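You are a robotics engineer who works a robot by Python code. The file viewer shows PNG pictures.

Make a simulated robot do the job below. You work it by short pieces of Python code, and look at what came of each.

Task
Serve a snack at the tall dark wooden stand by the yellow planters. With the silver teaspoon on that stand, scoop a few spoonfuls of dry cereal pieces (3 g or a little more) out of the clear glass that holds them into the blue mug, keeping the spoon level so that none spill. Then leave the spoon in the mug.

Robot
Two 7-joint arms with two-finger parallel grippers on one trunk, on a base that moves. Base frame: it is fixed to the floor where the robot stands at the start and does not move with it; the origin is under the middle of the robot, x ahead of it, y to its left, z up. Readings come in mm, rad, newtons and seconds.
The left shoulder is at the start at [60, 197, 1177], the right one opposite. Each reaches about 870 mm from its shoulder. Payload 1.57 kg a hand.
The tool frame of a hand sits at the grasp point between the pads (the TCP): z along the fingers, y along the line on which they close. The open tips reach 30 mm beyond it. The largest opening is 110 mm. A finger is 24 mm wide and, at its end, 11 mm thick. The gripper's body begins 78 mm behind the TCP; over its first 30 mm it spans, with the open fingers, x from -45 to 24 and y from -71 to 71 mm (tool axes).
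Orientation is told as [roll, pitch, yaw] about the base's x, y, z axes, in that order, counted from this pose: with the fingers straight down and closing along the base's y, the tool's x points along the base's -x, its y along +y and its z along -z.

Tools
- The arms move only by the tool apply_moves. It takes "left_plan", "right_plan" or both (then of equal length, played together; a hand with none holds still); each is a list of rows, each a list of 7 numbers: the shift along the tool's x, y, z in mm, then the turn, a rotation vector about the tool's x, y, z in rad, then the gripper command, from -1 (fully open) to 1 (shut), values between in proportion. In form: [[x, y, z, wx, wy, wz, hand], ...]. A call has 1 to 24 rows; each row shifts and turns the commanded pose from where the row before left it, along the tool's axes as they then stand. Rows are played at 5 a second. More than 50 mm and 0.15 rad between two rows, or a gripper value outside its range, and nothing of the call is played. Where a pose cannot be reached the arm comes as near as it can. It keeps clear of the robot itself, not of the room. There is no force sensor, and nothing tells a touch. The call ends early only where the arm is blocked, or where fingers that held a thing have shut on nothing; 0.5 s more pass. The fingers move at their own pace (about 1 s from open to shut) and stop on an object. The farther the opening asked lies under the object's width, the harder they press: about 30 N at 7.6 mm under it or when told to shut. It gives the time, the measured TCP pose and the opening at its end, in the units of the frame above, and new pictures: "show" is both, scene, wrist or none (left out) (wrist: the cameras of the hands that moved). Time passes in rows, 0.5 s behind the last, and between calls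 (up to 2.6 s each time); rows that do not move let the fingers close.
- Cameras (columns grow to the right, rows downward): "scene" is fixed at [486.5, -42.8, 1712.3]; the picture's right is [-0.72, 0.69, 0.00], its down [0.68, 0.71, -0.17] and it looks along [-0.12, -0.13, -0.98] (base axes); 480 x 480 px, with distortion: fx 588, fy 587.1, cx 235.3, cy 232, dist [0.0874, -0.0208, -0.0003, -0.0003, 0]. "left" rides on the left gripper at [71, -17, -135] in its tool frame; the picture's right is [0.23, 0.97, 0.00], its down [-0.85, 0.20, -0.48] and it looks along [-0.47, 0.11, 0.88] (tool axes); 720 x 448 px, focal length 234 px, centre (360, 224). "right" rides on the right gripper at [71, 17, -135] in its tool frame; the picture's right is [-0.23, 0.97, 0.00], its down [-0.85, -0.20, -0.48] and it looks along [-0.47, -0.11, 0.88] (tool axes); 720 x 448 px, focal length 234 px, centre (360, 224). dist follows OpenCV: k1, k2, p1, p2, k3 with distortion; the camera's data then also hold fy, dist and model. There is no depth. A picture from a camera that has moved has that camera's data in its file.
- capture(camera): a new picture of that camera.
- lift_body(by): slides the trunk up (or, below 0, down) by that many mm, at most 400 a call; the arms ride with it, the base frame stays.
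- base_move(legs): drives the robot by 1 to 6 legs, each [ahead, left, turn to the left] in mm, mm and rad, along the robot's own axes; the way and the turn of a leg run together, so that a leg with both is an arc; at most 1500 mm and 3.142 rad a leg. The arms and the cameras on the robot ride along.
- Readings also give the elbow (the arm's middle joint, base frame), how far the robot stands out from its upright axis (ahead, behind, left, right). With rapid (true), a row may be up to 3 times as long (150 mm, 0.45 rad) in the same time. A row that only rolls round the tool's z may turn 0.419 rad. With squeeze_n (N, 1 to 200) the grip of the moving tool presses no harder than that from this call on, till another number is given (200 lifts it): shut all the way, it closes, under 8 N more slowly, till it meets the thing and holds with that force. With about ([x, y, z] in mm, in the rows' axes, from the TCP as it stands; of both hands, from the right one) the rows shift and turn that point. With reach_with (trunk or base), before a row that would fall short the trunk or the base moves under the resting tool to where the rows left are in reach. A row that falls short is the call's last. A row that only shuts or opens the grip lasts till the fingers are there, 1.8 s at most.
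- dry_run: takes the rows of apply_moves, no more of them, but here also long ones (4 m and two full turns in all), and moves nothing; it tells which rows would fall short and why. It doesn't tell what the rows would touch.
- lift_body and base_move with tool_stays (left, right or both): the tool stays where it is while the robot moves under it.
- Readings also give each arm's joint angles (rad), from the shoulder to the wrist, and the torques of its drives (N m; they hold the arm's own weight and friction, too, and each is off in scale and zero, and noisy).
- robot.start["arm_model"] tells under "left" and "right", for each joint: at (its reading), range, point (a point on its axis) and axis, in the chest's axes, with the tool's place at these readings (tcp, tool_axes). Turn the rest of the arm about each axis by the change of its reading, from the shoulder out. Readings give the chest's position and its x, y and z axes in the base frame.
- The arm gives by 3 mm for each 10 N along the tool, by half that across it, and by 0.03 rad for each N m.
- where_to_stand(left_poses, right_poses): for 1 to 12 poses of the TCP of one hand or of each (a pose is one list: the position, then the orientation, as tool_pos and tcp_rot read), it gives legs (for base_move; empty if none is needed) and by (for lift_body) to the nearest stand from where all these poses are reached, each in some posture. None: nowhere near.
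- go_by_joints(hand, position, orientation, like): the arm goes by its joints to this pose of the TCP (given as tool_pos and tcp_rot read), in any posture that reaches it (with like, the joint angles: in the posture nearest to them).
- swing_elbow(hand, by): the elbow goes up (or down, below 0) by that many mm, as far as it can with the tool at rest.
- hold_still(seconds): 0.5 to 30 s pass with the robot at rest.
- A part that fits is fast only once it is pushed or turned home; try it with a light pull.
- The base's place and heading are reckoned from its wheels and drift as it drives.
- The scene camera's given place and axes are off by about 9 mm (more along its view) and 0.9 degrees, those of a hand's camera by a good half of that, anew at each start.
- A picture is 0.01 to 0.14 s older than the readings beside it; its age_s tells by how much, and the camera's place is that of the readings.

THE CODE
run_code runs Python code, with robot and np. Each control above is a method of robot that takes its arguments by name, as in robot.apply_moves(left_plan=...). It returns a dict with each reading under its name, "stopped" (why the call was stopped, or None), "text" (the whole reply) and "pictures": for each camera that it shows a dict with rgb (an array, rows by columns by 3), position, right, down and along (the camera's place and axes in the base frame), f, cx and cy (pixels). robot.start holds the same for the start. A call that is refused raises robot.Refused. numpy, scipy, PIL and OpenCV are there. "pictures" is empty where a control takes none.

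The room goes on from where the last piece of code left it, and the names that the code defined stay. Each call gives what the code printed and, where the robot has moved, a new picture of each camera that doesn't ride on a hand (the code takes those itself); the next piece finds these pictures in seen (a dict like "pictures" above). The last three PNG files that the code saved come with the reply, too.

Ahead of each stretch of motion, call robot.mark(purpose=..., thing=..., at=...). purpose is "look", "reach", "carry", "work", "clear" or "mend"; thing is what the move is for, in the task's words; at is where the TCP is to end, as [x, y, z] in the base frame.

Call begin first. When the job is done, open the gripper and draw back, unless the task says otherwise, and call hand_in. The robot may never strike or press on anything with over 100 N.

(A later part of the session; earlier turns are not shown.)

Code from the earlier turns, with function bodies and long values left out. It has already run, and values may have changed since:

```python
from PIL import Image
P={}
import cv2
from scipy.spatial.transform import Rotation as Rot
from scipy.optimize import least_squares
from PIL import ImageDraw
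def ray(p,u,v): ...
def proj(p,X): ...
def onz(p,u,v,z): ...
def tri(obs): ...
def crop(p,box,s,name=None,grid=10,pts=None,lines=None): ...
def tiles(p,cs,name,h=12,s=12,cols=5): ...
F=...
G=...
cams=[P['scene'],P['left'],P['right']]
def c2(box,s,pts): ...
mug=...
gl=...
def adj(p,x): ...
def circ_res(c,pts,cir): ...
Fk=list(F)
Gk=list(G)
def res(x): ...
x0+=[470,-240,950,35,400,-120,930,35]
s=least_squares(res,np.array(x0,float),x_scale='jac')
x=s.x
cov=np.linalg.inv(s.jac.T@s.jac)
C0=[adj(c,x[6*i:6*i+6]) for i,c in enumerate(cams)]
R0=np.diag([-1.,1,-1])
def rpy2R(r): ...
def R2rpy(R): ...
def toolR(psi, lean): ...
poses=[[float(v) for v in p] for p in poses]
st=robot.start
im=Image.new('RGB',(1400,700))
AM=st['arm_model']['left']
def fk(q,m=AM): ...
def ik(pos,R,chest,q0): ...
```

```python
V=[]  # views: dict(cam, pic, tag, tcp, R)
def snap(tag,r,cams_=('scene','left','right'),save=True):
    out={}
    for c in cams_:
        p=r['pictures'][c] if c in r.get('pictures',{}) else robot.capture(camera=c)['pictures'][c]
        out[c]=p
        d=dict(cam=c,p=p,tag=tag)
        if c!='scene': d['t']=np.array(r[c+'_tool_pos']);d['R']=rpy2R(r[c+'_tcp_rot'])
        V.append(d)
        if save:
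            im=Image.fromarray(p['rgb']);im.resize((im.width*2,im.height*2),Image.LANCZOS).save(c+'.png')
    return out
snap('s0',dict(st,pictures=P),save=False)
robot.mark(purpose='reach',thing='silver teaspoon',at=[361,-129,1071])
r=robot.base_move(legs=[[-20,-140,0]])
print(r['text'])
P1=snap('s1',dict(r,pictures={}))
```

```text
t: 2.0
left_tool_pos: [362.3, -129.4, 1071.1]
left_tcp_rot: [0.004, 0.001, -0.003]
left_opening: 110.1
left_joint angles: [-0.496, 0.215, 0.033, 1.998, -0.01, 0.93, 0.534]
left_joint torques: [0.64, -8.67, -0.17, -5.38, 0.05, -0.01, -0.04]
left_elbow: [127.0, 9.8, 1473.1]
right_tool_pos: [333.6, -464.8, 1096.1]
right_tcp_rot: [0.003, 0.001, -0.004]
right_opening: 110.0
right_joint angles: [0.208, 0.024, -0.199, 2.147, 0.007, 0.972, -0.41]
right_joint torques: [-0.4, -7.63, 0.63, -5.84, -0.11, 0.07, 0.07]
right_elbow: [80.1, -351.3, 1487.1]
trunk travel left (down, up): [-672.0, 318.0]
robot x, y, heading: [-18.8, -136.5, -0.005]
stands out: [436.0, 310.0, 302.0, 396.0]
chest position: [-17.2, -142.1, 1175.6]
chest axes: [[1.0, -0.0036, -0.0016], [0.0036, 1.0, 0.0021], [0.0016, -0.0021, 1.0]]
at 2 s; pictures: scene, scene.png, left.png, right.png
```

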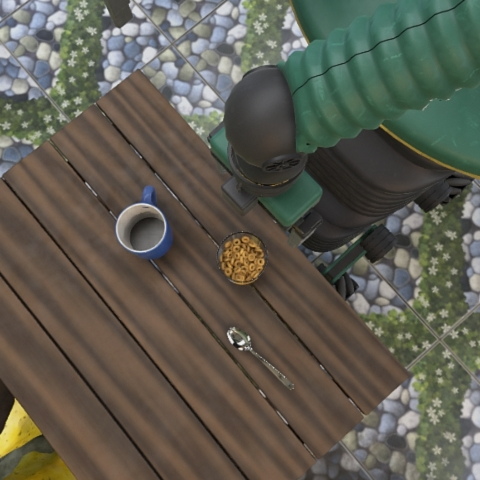

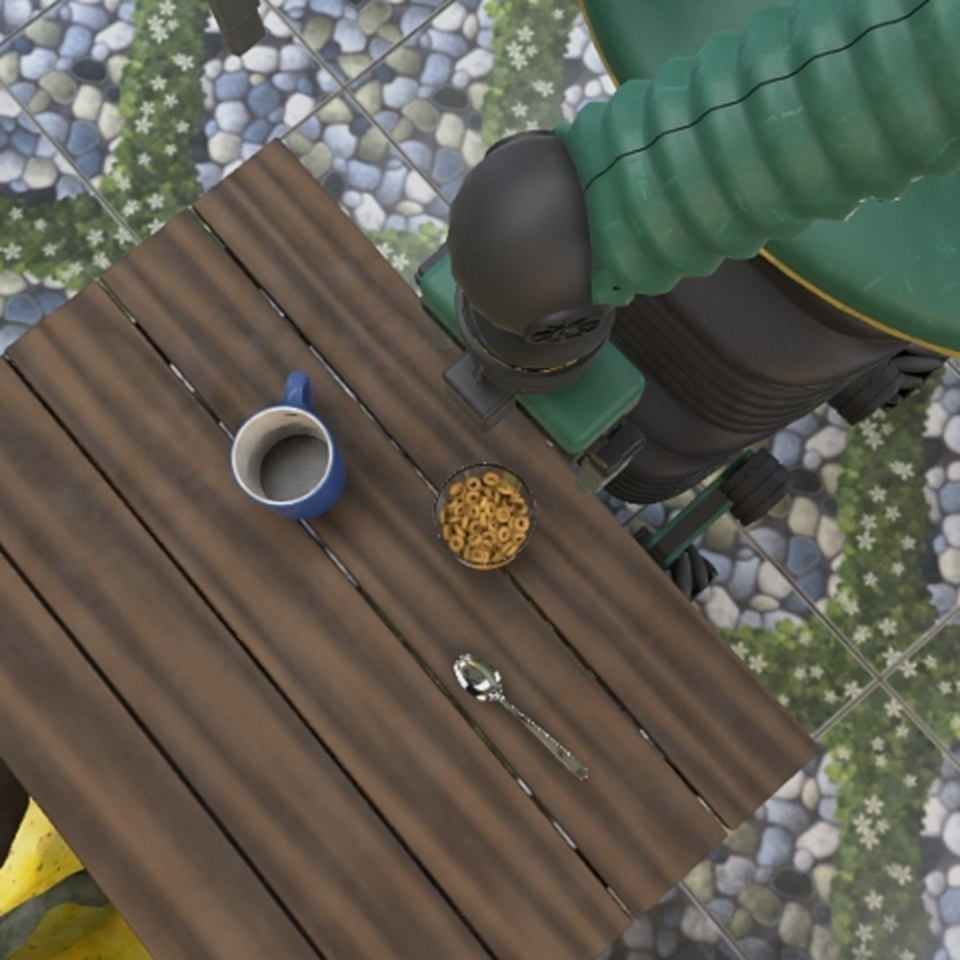

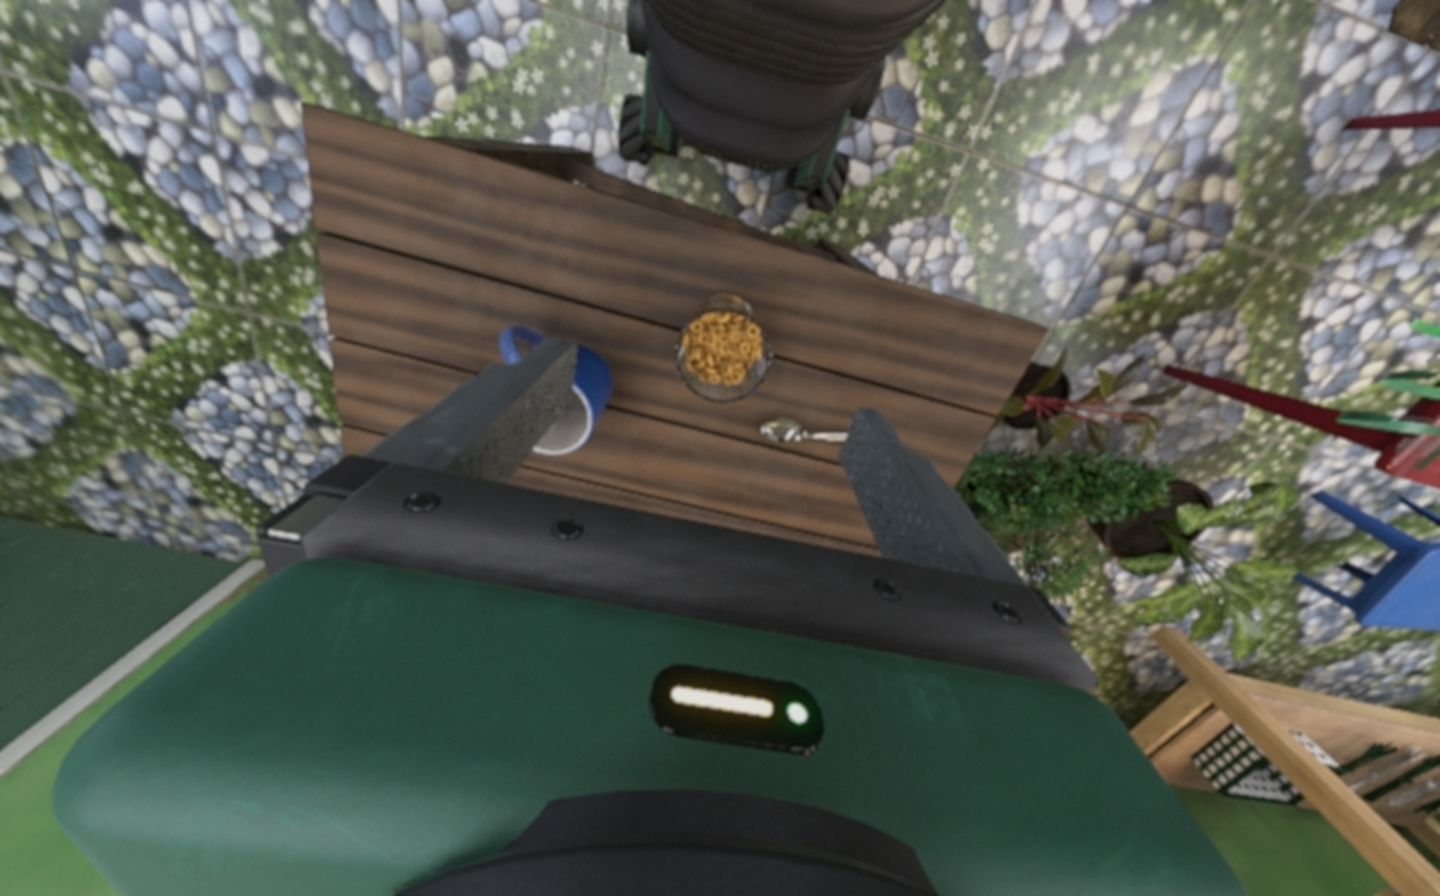

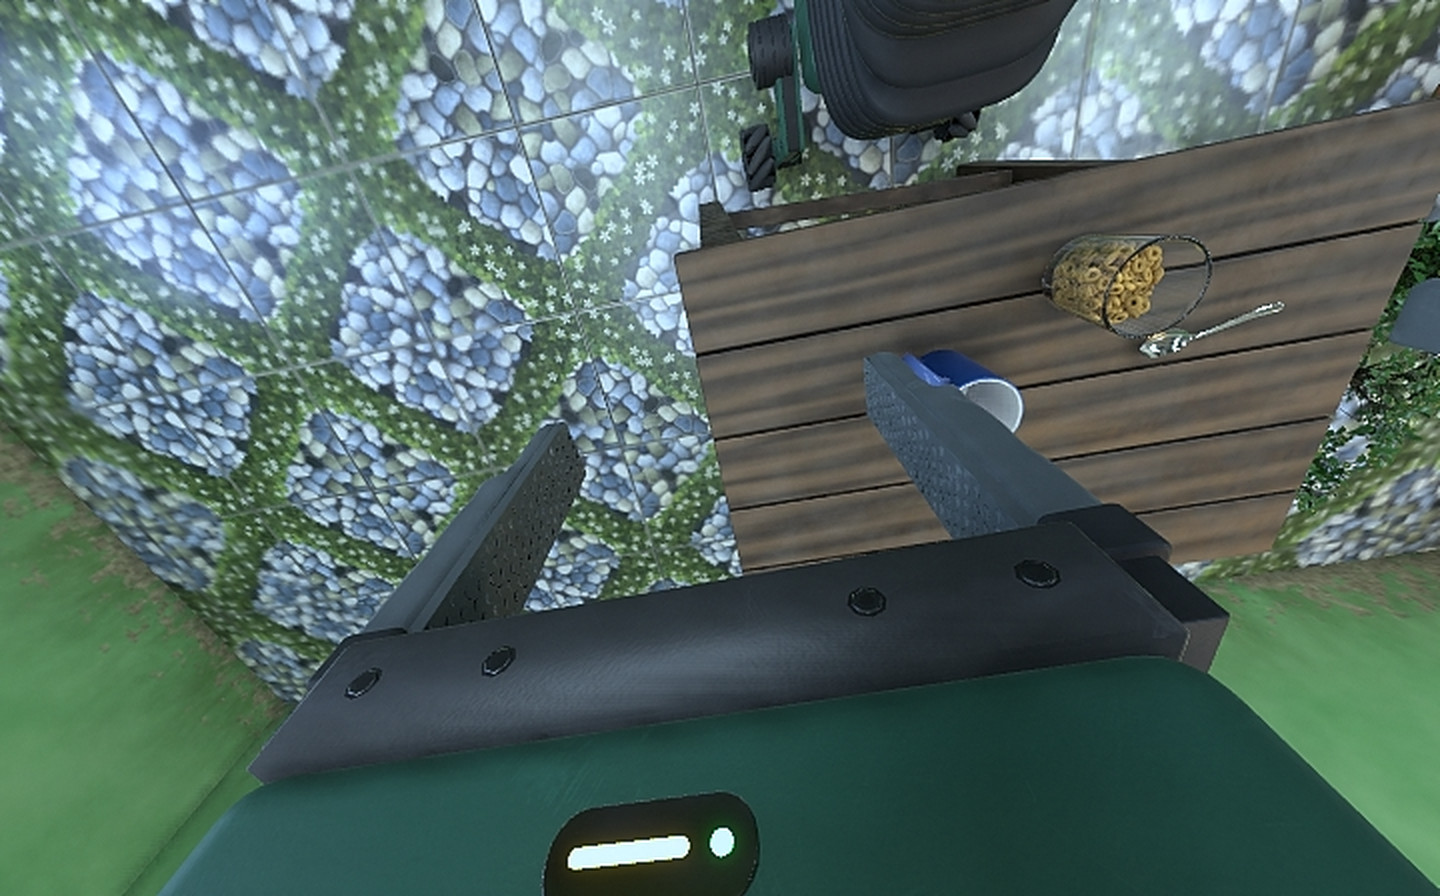

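```python
from scipy.spatial.transform import Slerp
last=r
def cur():
    return np.array(last['left_tool_pos'],float),rpy2R(last['left_tcp_rot'])
def gv(w): return float(np.clip(1-2*w/110,-1,1))
def rows_from(poses,t0=None,Rr=None):
    if t0 is None: t0,Rr=cur()
    rows=[]
    for t,R,g in poses:
        d=Rr.T@(t-t0);w=Rot.from_matrix(Rr.T@R).as_rotvec()
        rows.append([*map(float,d),*map(float,w),float(g)]);t0,Rr=t,R
    return rows
def seg(t0,Ra,t1,Rb,n,g0,g1=None,ease=True):
    if g1 is None:g1=g0
    sl=Slerp([0,1],Rot.from_matrix([Ra,Rb]));out=[]
    for i in range(1,n+1):
        u=i/n
        if ease:u=0.5*u+0.5*(3*u*u-2*u**3)
        u=min(u,1)
        out.append((t0+(np.array(t1)-t0)*u,sl(u).as_matrix(),g0+(g1-g0)*u))
    return out
def play(poses,show='none',dry=False,**kw):
    global last
    rows=rows_from(poses);a=np.array(rows)
    print(len(rows),'rows; max step',np.linalg.norm(a[:,:3],axis=1).max().round(1),np.linalg.norm(a[:,3:6],axis=1).max().round(3))
    if dry:
        print(robot.dry_run(left_plan=rows)['text']);return
    last=robot.apply_moves(left_plan=rows,show=show,**kw)
    t,R=cur()
    print('stopped',last['stopped'],'t',last['t'],'pos',t,'err',t-poses[-1][0],Rot.from_matrix(R@poses[-1][1].T).as_rotvec(),'open',last['left_opening'],'q',last['left_joint angles'],'chest',last['chest position'])
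    return last
t0,Ra=cur()
Rg=toolR(-85.6,45)
Rm=Slerp([0,1],Rot.from_matrix([Ra,Rg]))(0.5).as_matrix()
tm=np.array([425,45,895.])
print(tm+Rm@np.array([71,-17,-135]))
ps=seg(t0,Ra,tm,Rm,9,-1,gv(60))
play(ps,dry=True)
robot.mark(purpose='reach',thing='silver teaspoon',at=[478,68,781])
r=play(ps)
P2=snap('s2',r)
```

```text
[ 408.75    40.996 1047.561]
9 rows; max step 35.4 0.124
every row is in reach
9 rows; max step 35.4 0.124
stopped None t 5.0 pos [423.   45.3 896.5] err [-2.   0.3  1.5] [-0.001  0.002 -0.002] open 60.1 q [0.162, 0.778, -0.042, 1.861, 0.55, 0.815, 0.15] chest [-18.2, -138.7, 1175.6]
at 5 s; pictures: scene, scene.png, left.png, right.png
```

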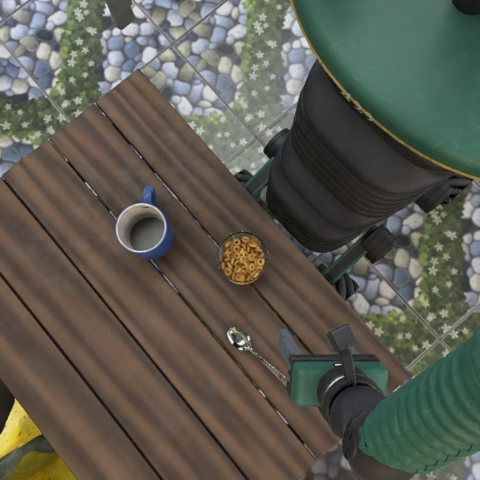

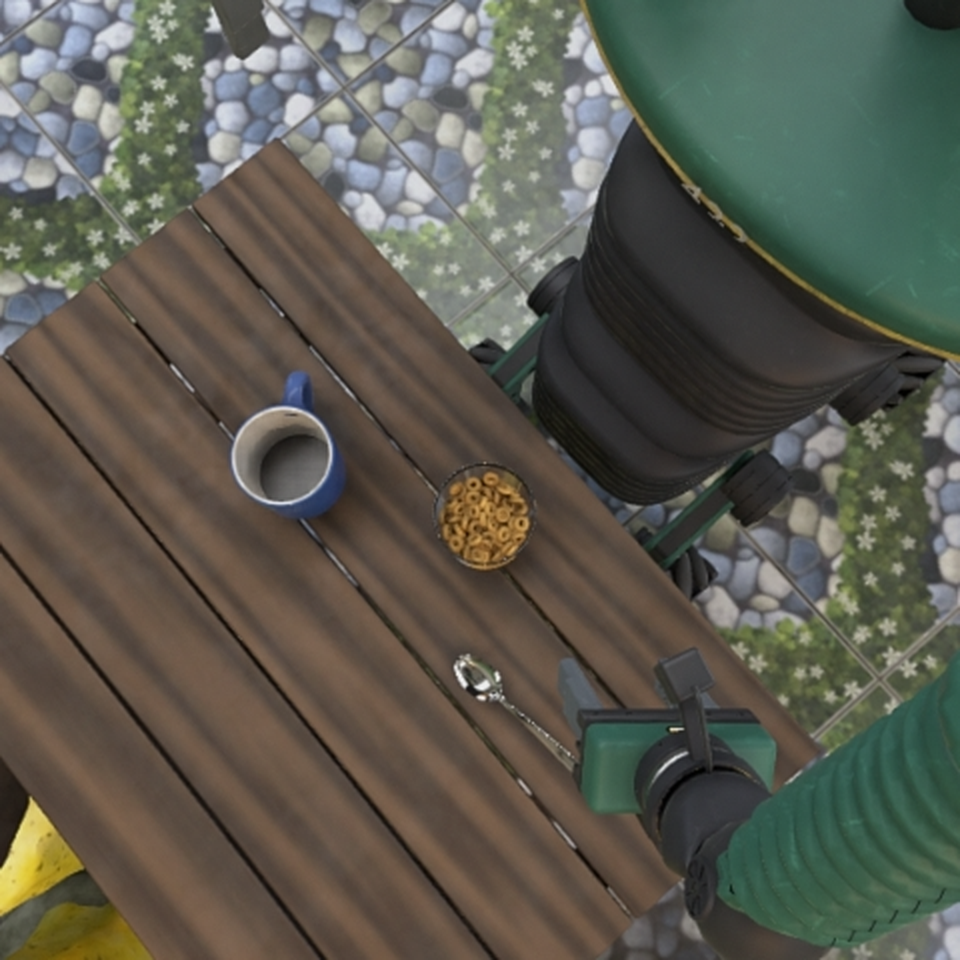

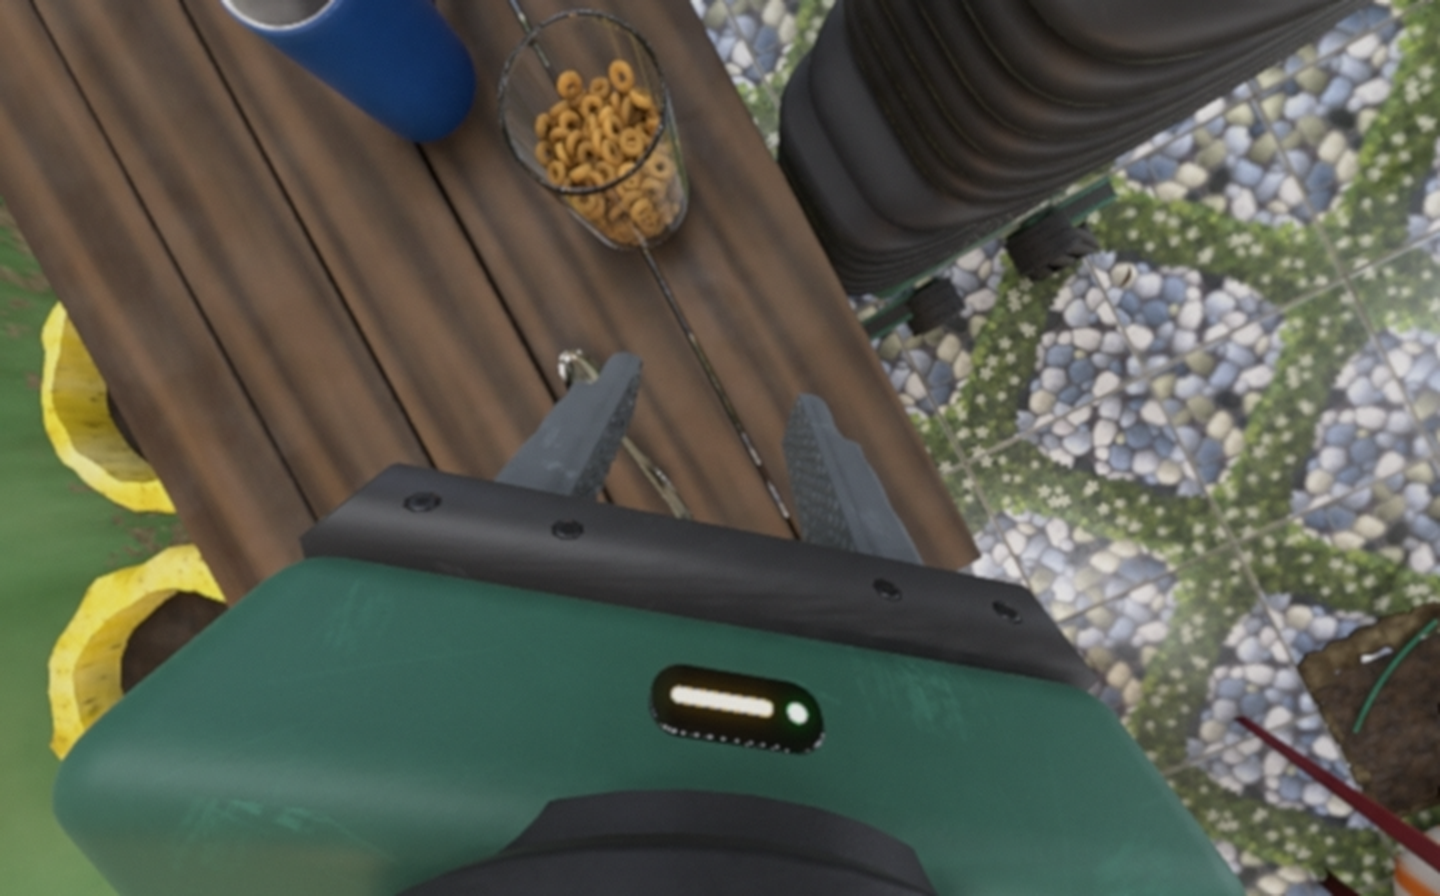

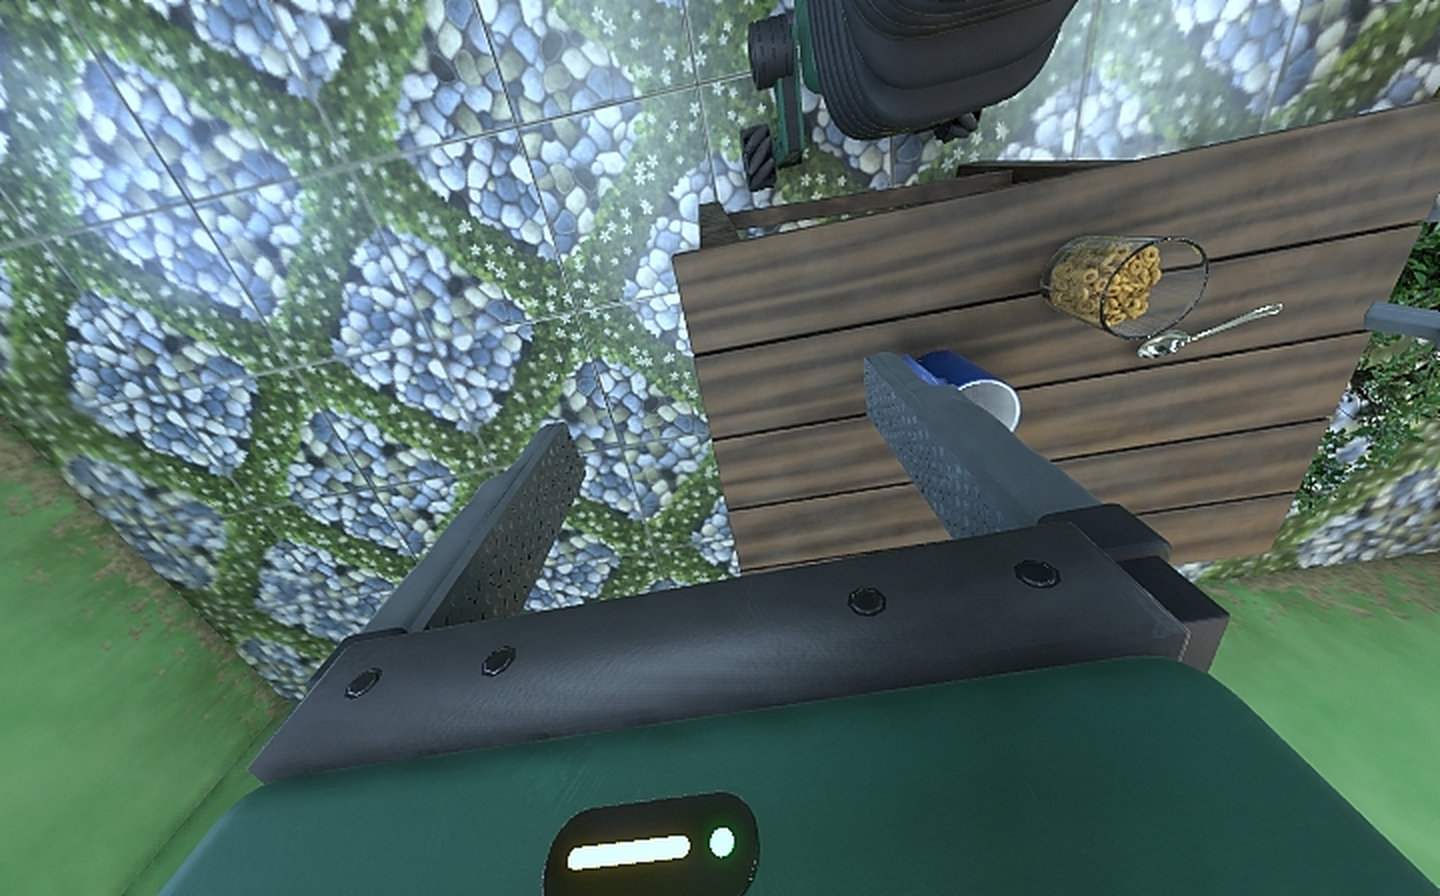

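```python
t0,Ra=cur()
ps=seg(t0,Ra,np.array([476.5,80,815.]),Rg,9,gv(60),gv(34))
r=play(ps)
P3=snap('s3',r)
```

```text
9 rows; max step 14.3 0.124
stopped None t 7.2 pos [477.3  82.4 815.1] err [0.8 2.4 0.1] [-0.005 -0.    -0.002] open 34.3 q [0.435, 1.206, 0.0, 1.51, 0.911, 1.002, 0.476] chest [-16.8, -138.3, 1175.4]
at 7 s; pictures: scene, scene.png, left.png, right.png
```

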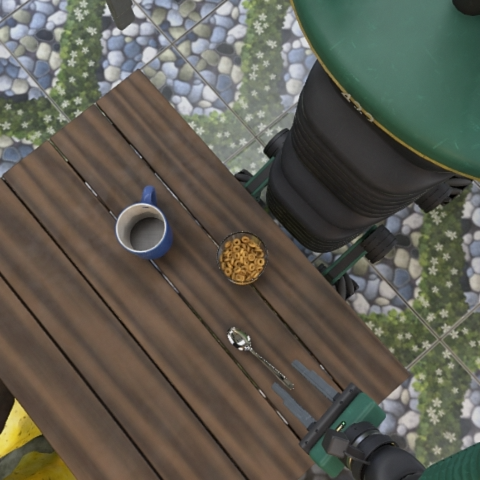

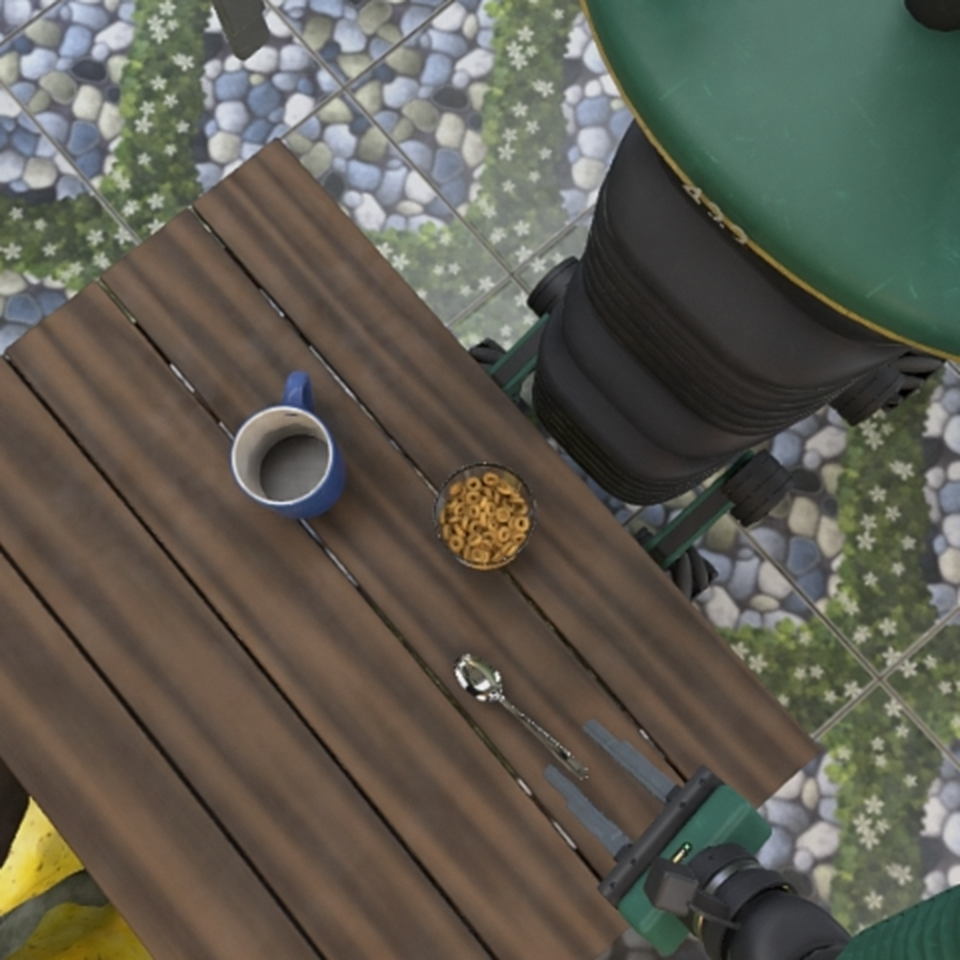

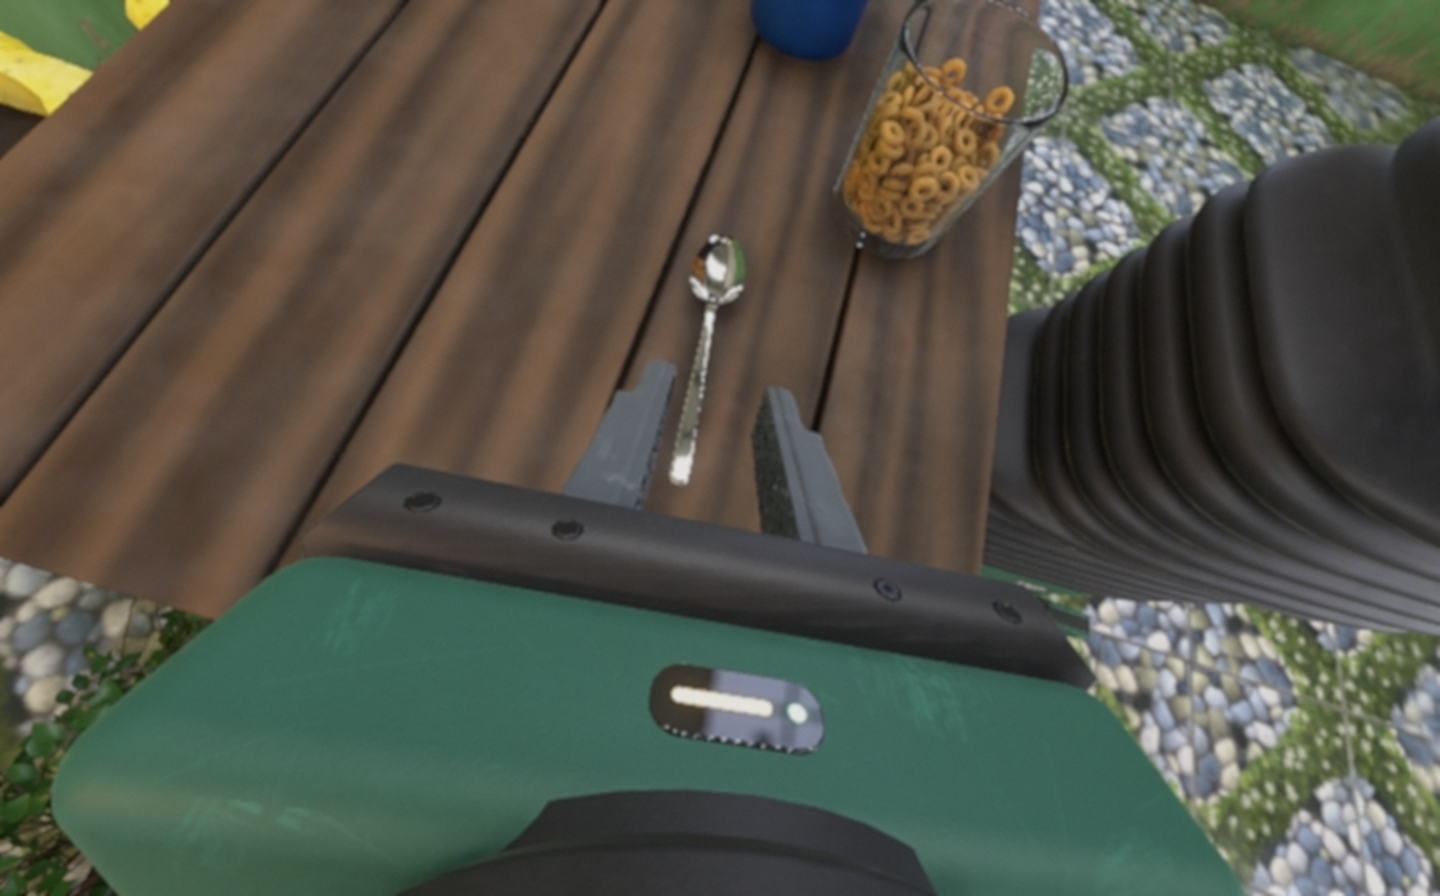

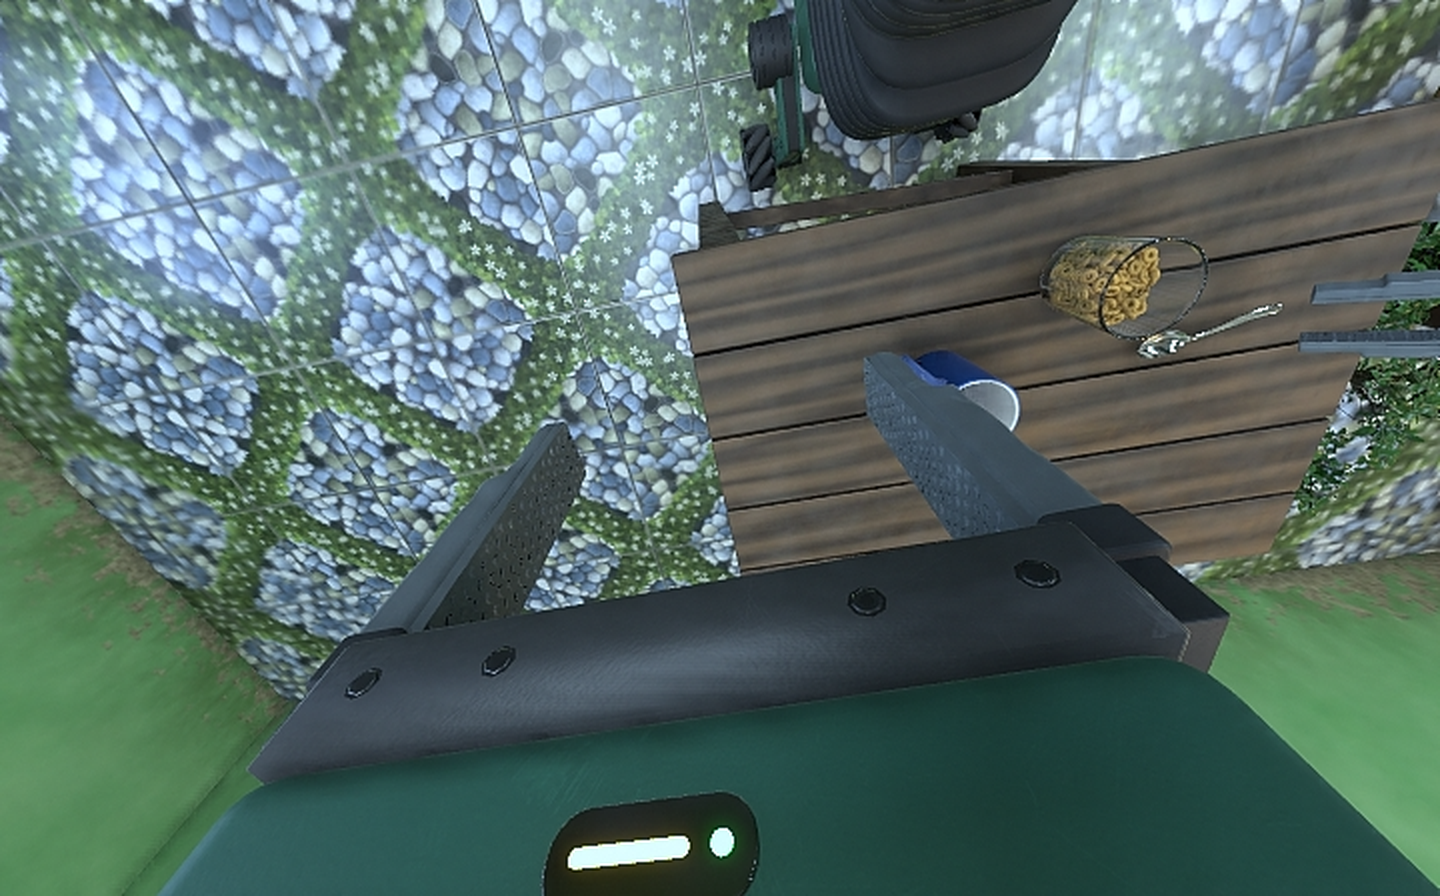

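```python
im=Image.new('RGB',(1500,1120))
im.paste(crop(P3['left'],(310,110,410,250),8),(0,0));im.paste(crop(P3['scene'],(255,345,325,415),10),(800,0));im.paste(crop(P2['left'],(270,165,340,207),10),(800,700));im.save('a.png')
crop(P3['right'],(510,105,690,195),8,'b.png')
im=Image.new('RGB',(1600,945))
im.paste(crop(P3['left'],(410,0,540,135),7),(0,0));im.paste(crop(P2['left'],(247,0,347,135),7),(910,0));im.save('c.png')
```

```text
at 7 s; pictures: a.png, b.png, c.png
```

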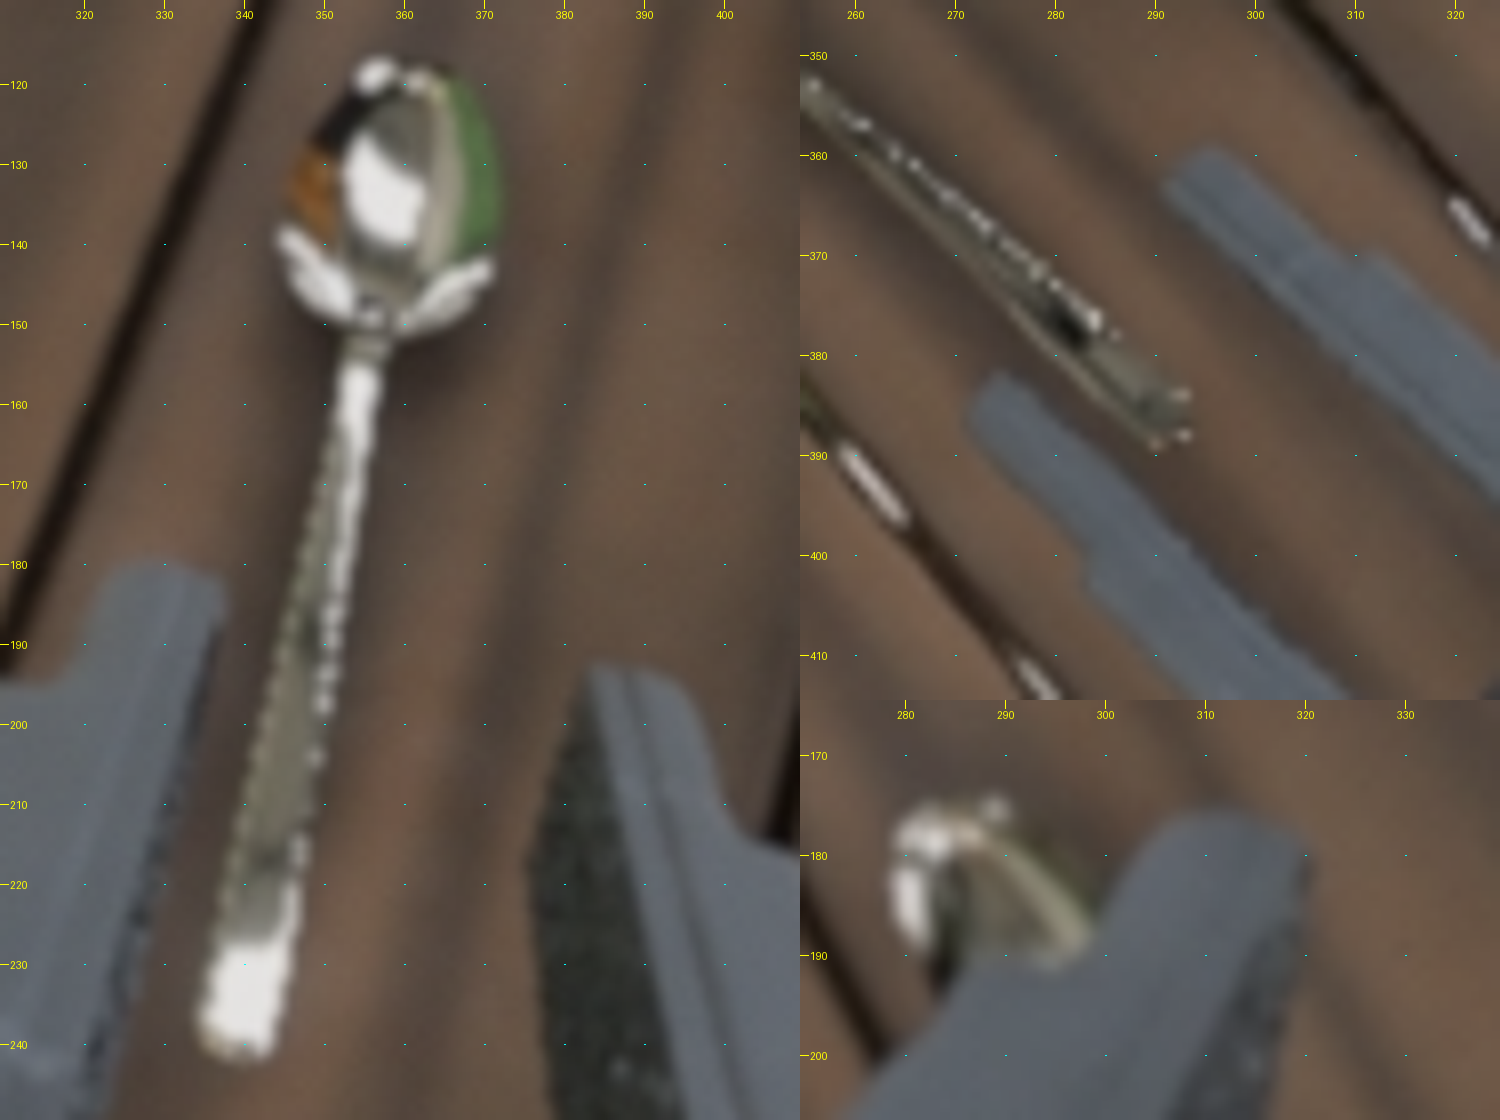

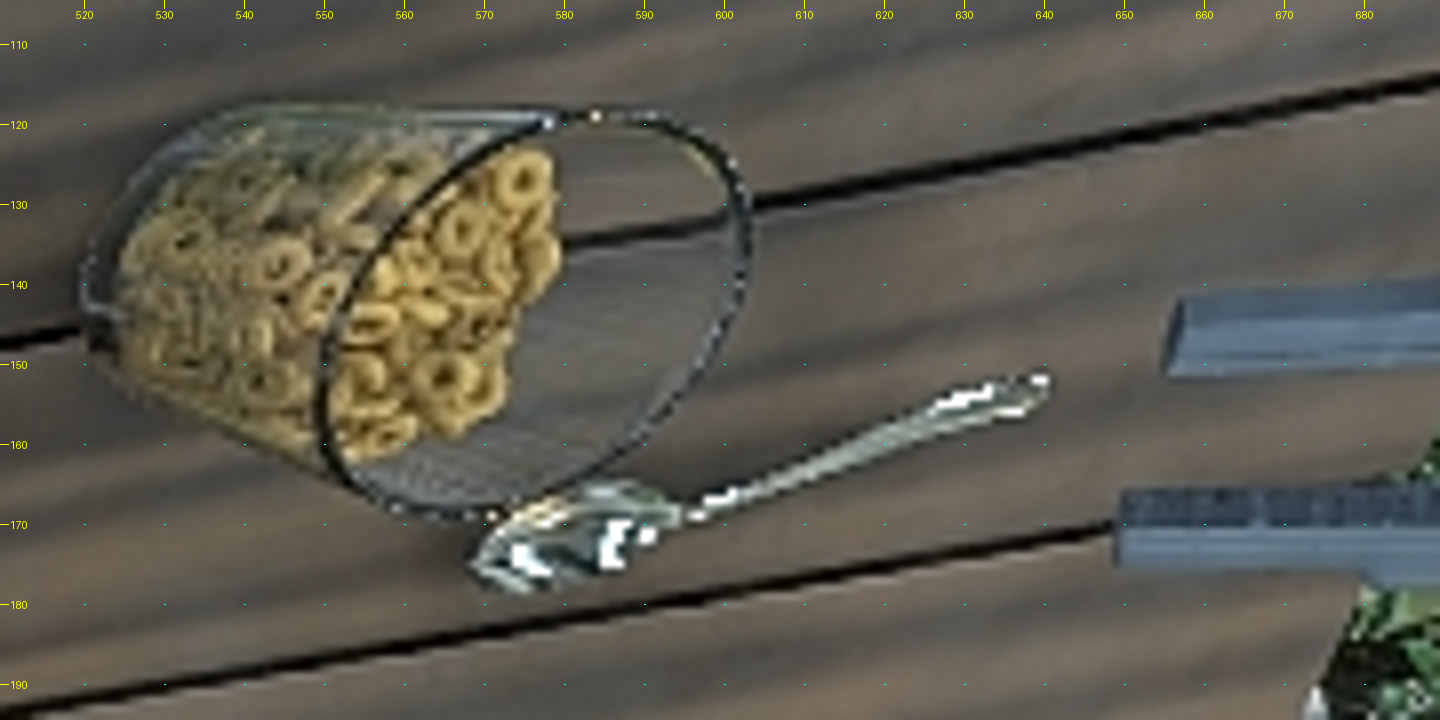

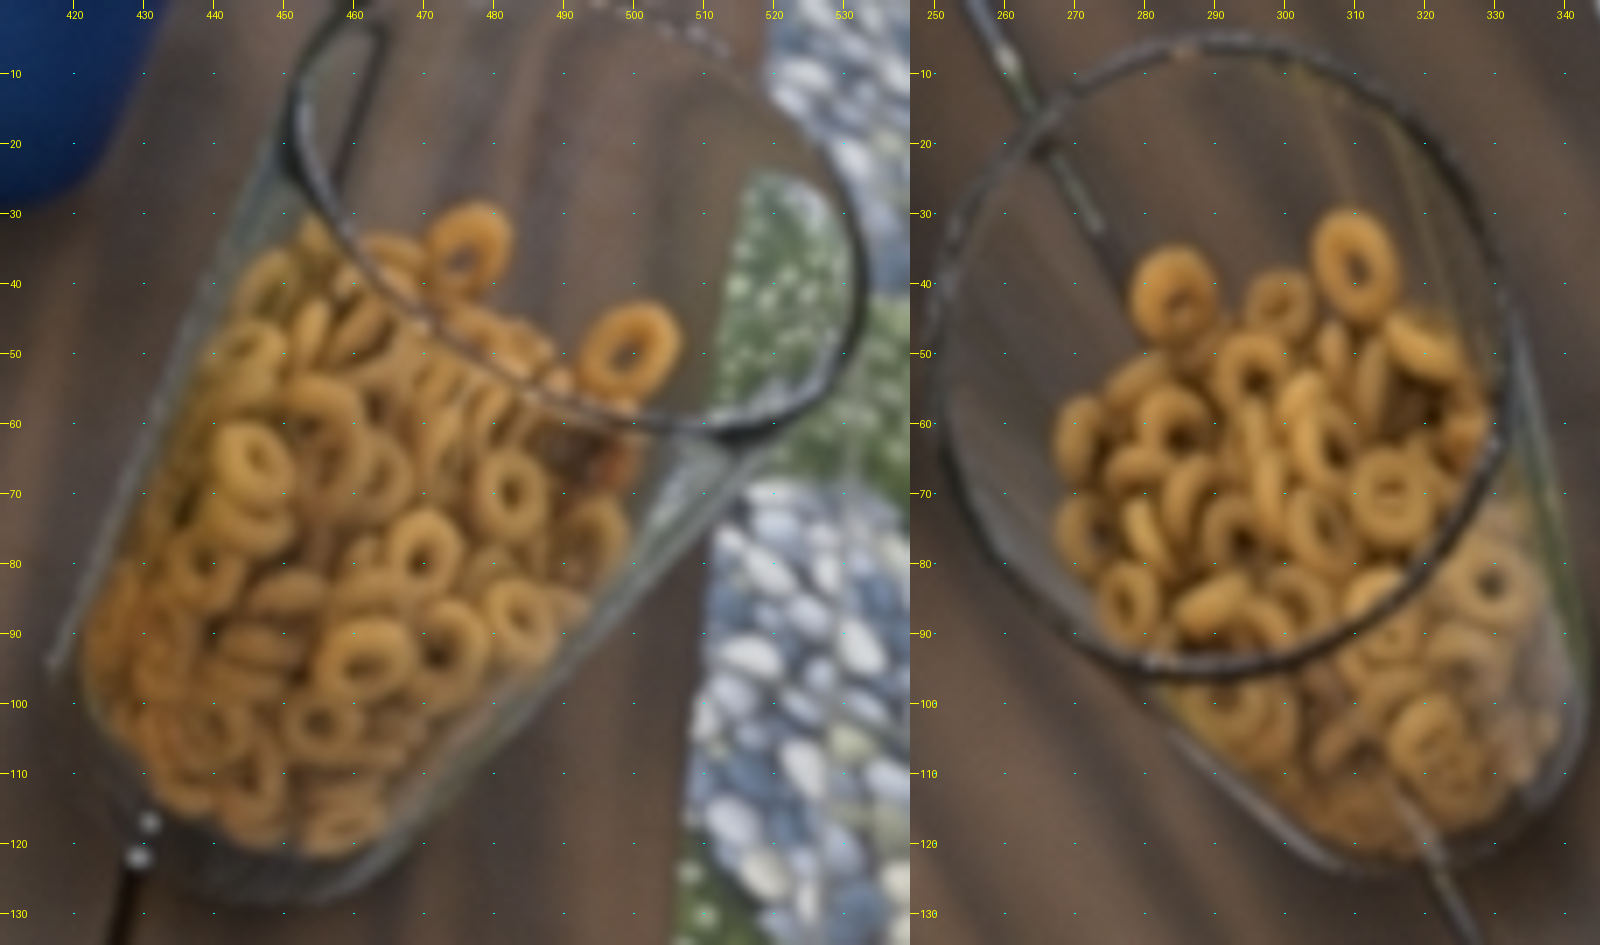

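```python
from scipy.ndimage import map_coordinates, gaussian_filter
def getV(c,tag): return [v for v in V if v['cam']==c and v['tag']==tag][-1]
VV=[getV('scene','s0'),getV('left','s0'),getV('right','s0'),getV('left','s1'),getV('left','s2'),getV('left','s3'),getV('right','s3')]
for v in V:
    if v['cam']!='scene':
        p=v['p'];print(v['cam'],v['tag'],v['R'].T@(p['position']-v['t']),v['R'].T@p['along'],v['R'].T@p['right'],v['t'])
def gray(p): return cv2.cvtColor(p['rgb'],cv2.COLOR_RGB2GRAY).astype(np.float32)
def rect(p,z,x0,x1,y0,y1,s):
    xs=np.arange(x0,x1,s);ys=np.arange(y0,y1,s);XX,YY=np.meshgrid(xs,ys)
    W=np.stack([XX.ravel(),YY.ravel(),np.full(XX.size,z)],1);uv=proj(p,W)
    c=(W-p['position']);dep=c@p['along'];bad=dep<0.4*np.linalg.norm(c,axis=1) if 'dist' not in p else dep<0.8*np.linalg.norm(c,axis=1)
    uv[bad]=-99
    return cv2.remap(p['rgb'],uv[:,0].reshape(XX.shape).astype(np.float32),uv[:,1].reshape(XX.shape).astype(np.float32),cv2.INTER_CUBIC)
S=4;bx=(-700,900,-1700,1200)
RF=[cv2.cvtColor(rect(v['p'],0,*bx,S),cv2.COLOR_RGB2GRAY) for v in VV]
RF=[cv2.GaussianBlur(a,(0,0),1.0) for a in RF]
floor=[]
h=14;m=14
for ref in (2,1):
  for yy in range(h+m,RF[0].shape[0]-h-m,26):
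    for xx in range(h+m,RF[0].shape[1]-h-m,26):
        T=RF[ref][yy-h:yy+h+1,xx-h:xx+h+1]
        if T.min()==0 or T.std()<15 or T.mean()<75: continue
        X=np.array([bx[0]+xx*S,bx[2]+yy*S,0.]);ob={ref:proj(VV[ref]['p'],X)[0]}
        for j in range(len(VV)):
            if j==ref: continue
            A=RF[j][yy-h-m:yy+h+m+1,xx-h-m:xx+h+m+1]
            c=cv2.matchTemplate(A,T,cv2.TM_CCOEFF_NORMED);k=np.unravel_index(c.argmax(),c.shape)
            if c.max()<0.87 or min(k)<1 or max(k)>2*m-1: continue
            a,b=k
            cy_=c[a-1,b]-2*c[a,b]+c[a+1,b];cx_=c[a,b-1]-2*c[a,b]+c[a,b+1]
            if max(cx_,cy_)>-0.02: continue
            dy=.5*(c[a-1,b]-c[a+1,b])/cy_;dx=.5*(c[a,b-1]-c[a,b+1])/cx_
            ob[j]=proj(VV[j]['p'],X+[(b+dx-m)*S,(a+dy-m)*S,0])[0]
        if len(ob)>1 and not(ref==1 and 2 in ob): floor.append((ref,ob))
print(len(floor),[sum(j in o for _,o in floor) for j in range(7)])
# plank gaps
gapx=[(393.06,-498.06),(492.9,-502.9),(591.9,-507.2),(691.5,-512)];slope=31.8/681.3
lines=[]
for j,v in enumerate(VV):
    p=C0[j] if j<3 else v['p'];g=gray(v['p']);pts=[]
    for li,(xa,ya) in enumerate(gapx):
        for y in np.arange(-470,160,20):
            X=np.array([xa+slope*(y-ya),y,750]);
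            if (X-p['position'])@p['along']<50: continue
            a,b=proj(p,[X,X+[slope,1,0]]);d=(b-a)/np.linalg.norm(b-a);n=np.array([-d[1],d[0]])
            if not(12<a[0]<g.shape[1]-12 and 12<a[1]<g.shape[0]-12): continue
            ss=np.arange(-10,10.01,.25)
            pr=np.mean([map_coordinates(g,[a[1]+ss*n[1]+k*d[1],a[0]+ss*n[0]+k*d[0]],order=1) for k in(-2,-1,0,1,2)],0)
            k=pr.argmin();bg=np.median(pr)
            if k<14 or k>len(ss)-15 or pr[k]>0.6*bg or pr.max()>1.35*bg or min(pr[k-14],pr[k+14])<0.75*bg: continue
            w=np.clip(0.8*bg-pr[k-12:k+13],0,None);s_=(w*ss[k-12:k+13]).sum()/w.sum()
            lines.append((j,li,a+s_*n))
print([sum(l[0]==j for l in lines) for j in range(7)])
o=Image.new('RGB',(1440,448*4))
for j,v in enumerate(VV):
    im=Image.fromarray(v['p']['rgb']);d=ImageDraw.Draw(im)
    for uv in [l[2] for l in lines if l[0]==j]+[ob[j] for _,ob in floor if j in ob]: d.ellipse([uv[0]-2,uv[1]-2,uv[0]+2,uv[1]+2],fill='red')
    o.paste(im,((j%2)*720,(j//2)*448))
o.save('a.png')
```

```text
left s0 [  72.67   -16.73  -135.089] [-0.464  0.11   0.879] [ 0.229  0.973 -0.   ] [ 381.2   11.  1071.2]
right s0 [  72.433   17.5   -133.328] [-0.465 -0.108  0.879] [-0.227  0.974 -0.   ] [ 353.2 -323.3 1095.9]
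left s1 [  70.778  -18.573 -134.805] [-0.465  0.107  0.879] [0.227 0.974 0.001] [ 362.3 -129.4 1071.1]
right s1 [  72.305   18.112 -133.474] [-0.465 -0.109  0.879] [-0.228  0.974 -0.   ] [ 333.6 -464.8 1096.1]
left s2 [  72.203  -16.326 -134.528] [-0.467  0.108  0.878] [0.228 0.974 0.001] [423.   45.3 896.5]
right s2 [  72.197   15.478 -134.343] [-0.466 -0.109  0.878] [-0.227  0.974  0.   ] [ 333.1 -460.1 1096.5]
left s3 [  71.919  -14.158 -133.428] [-0.466  0.109  0.878] [ 0.228  0.974 -0.001] [477.3  82.4 815.1]
right s3 [  72.5     16.176 -134.544] [-0.465 -0.109  0.879] [-0.228  0.974 -0.   ] [ 334.2 -459.7 1097.2]
142 [12, 49, 104, 78, 14, 0, 97]
[85, 43, 85, 36, 41, 41, 76]
at 7 s; pictures: a.png
```

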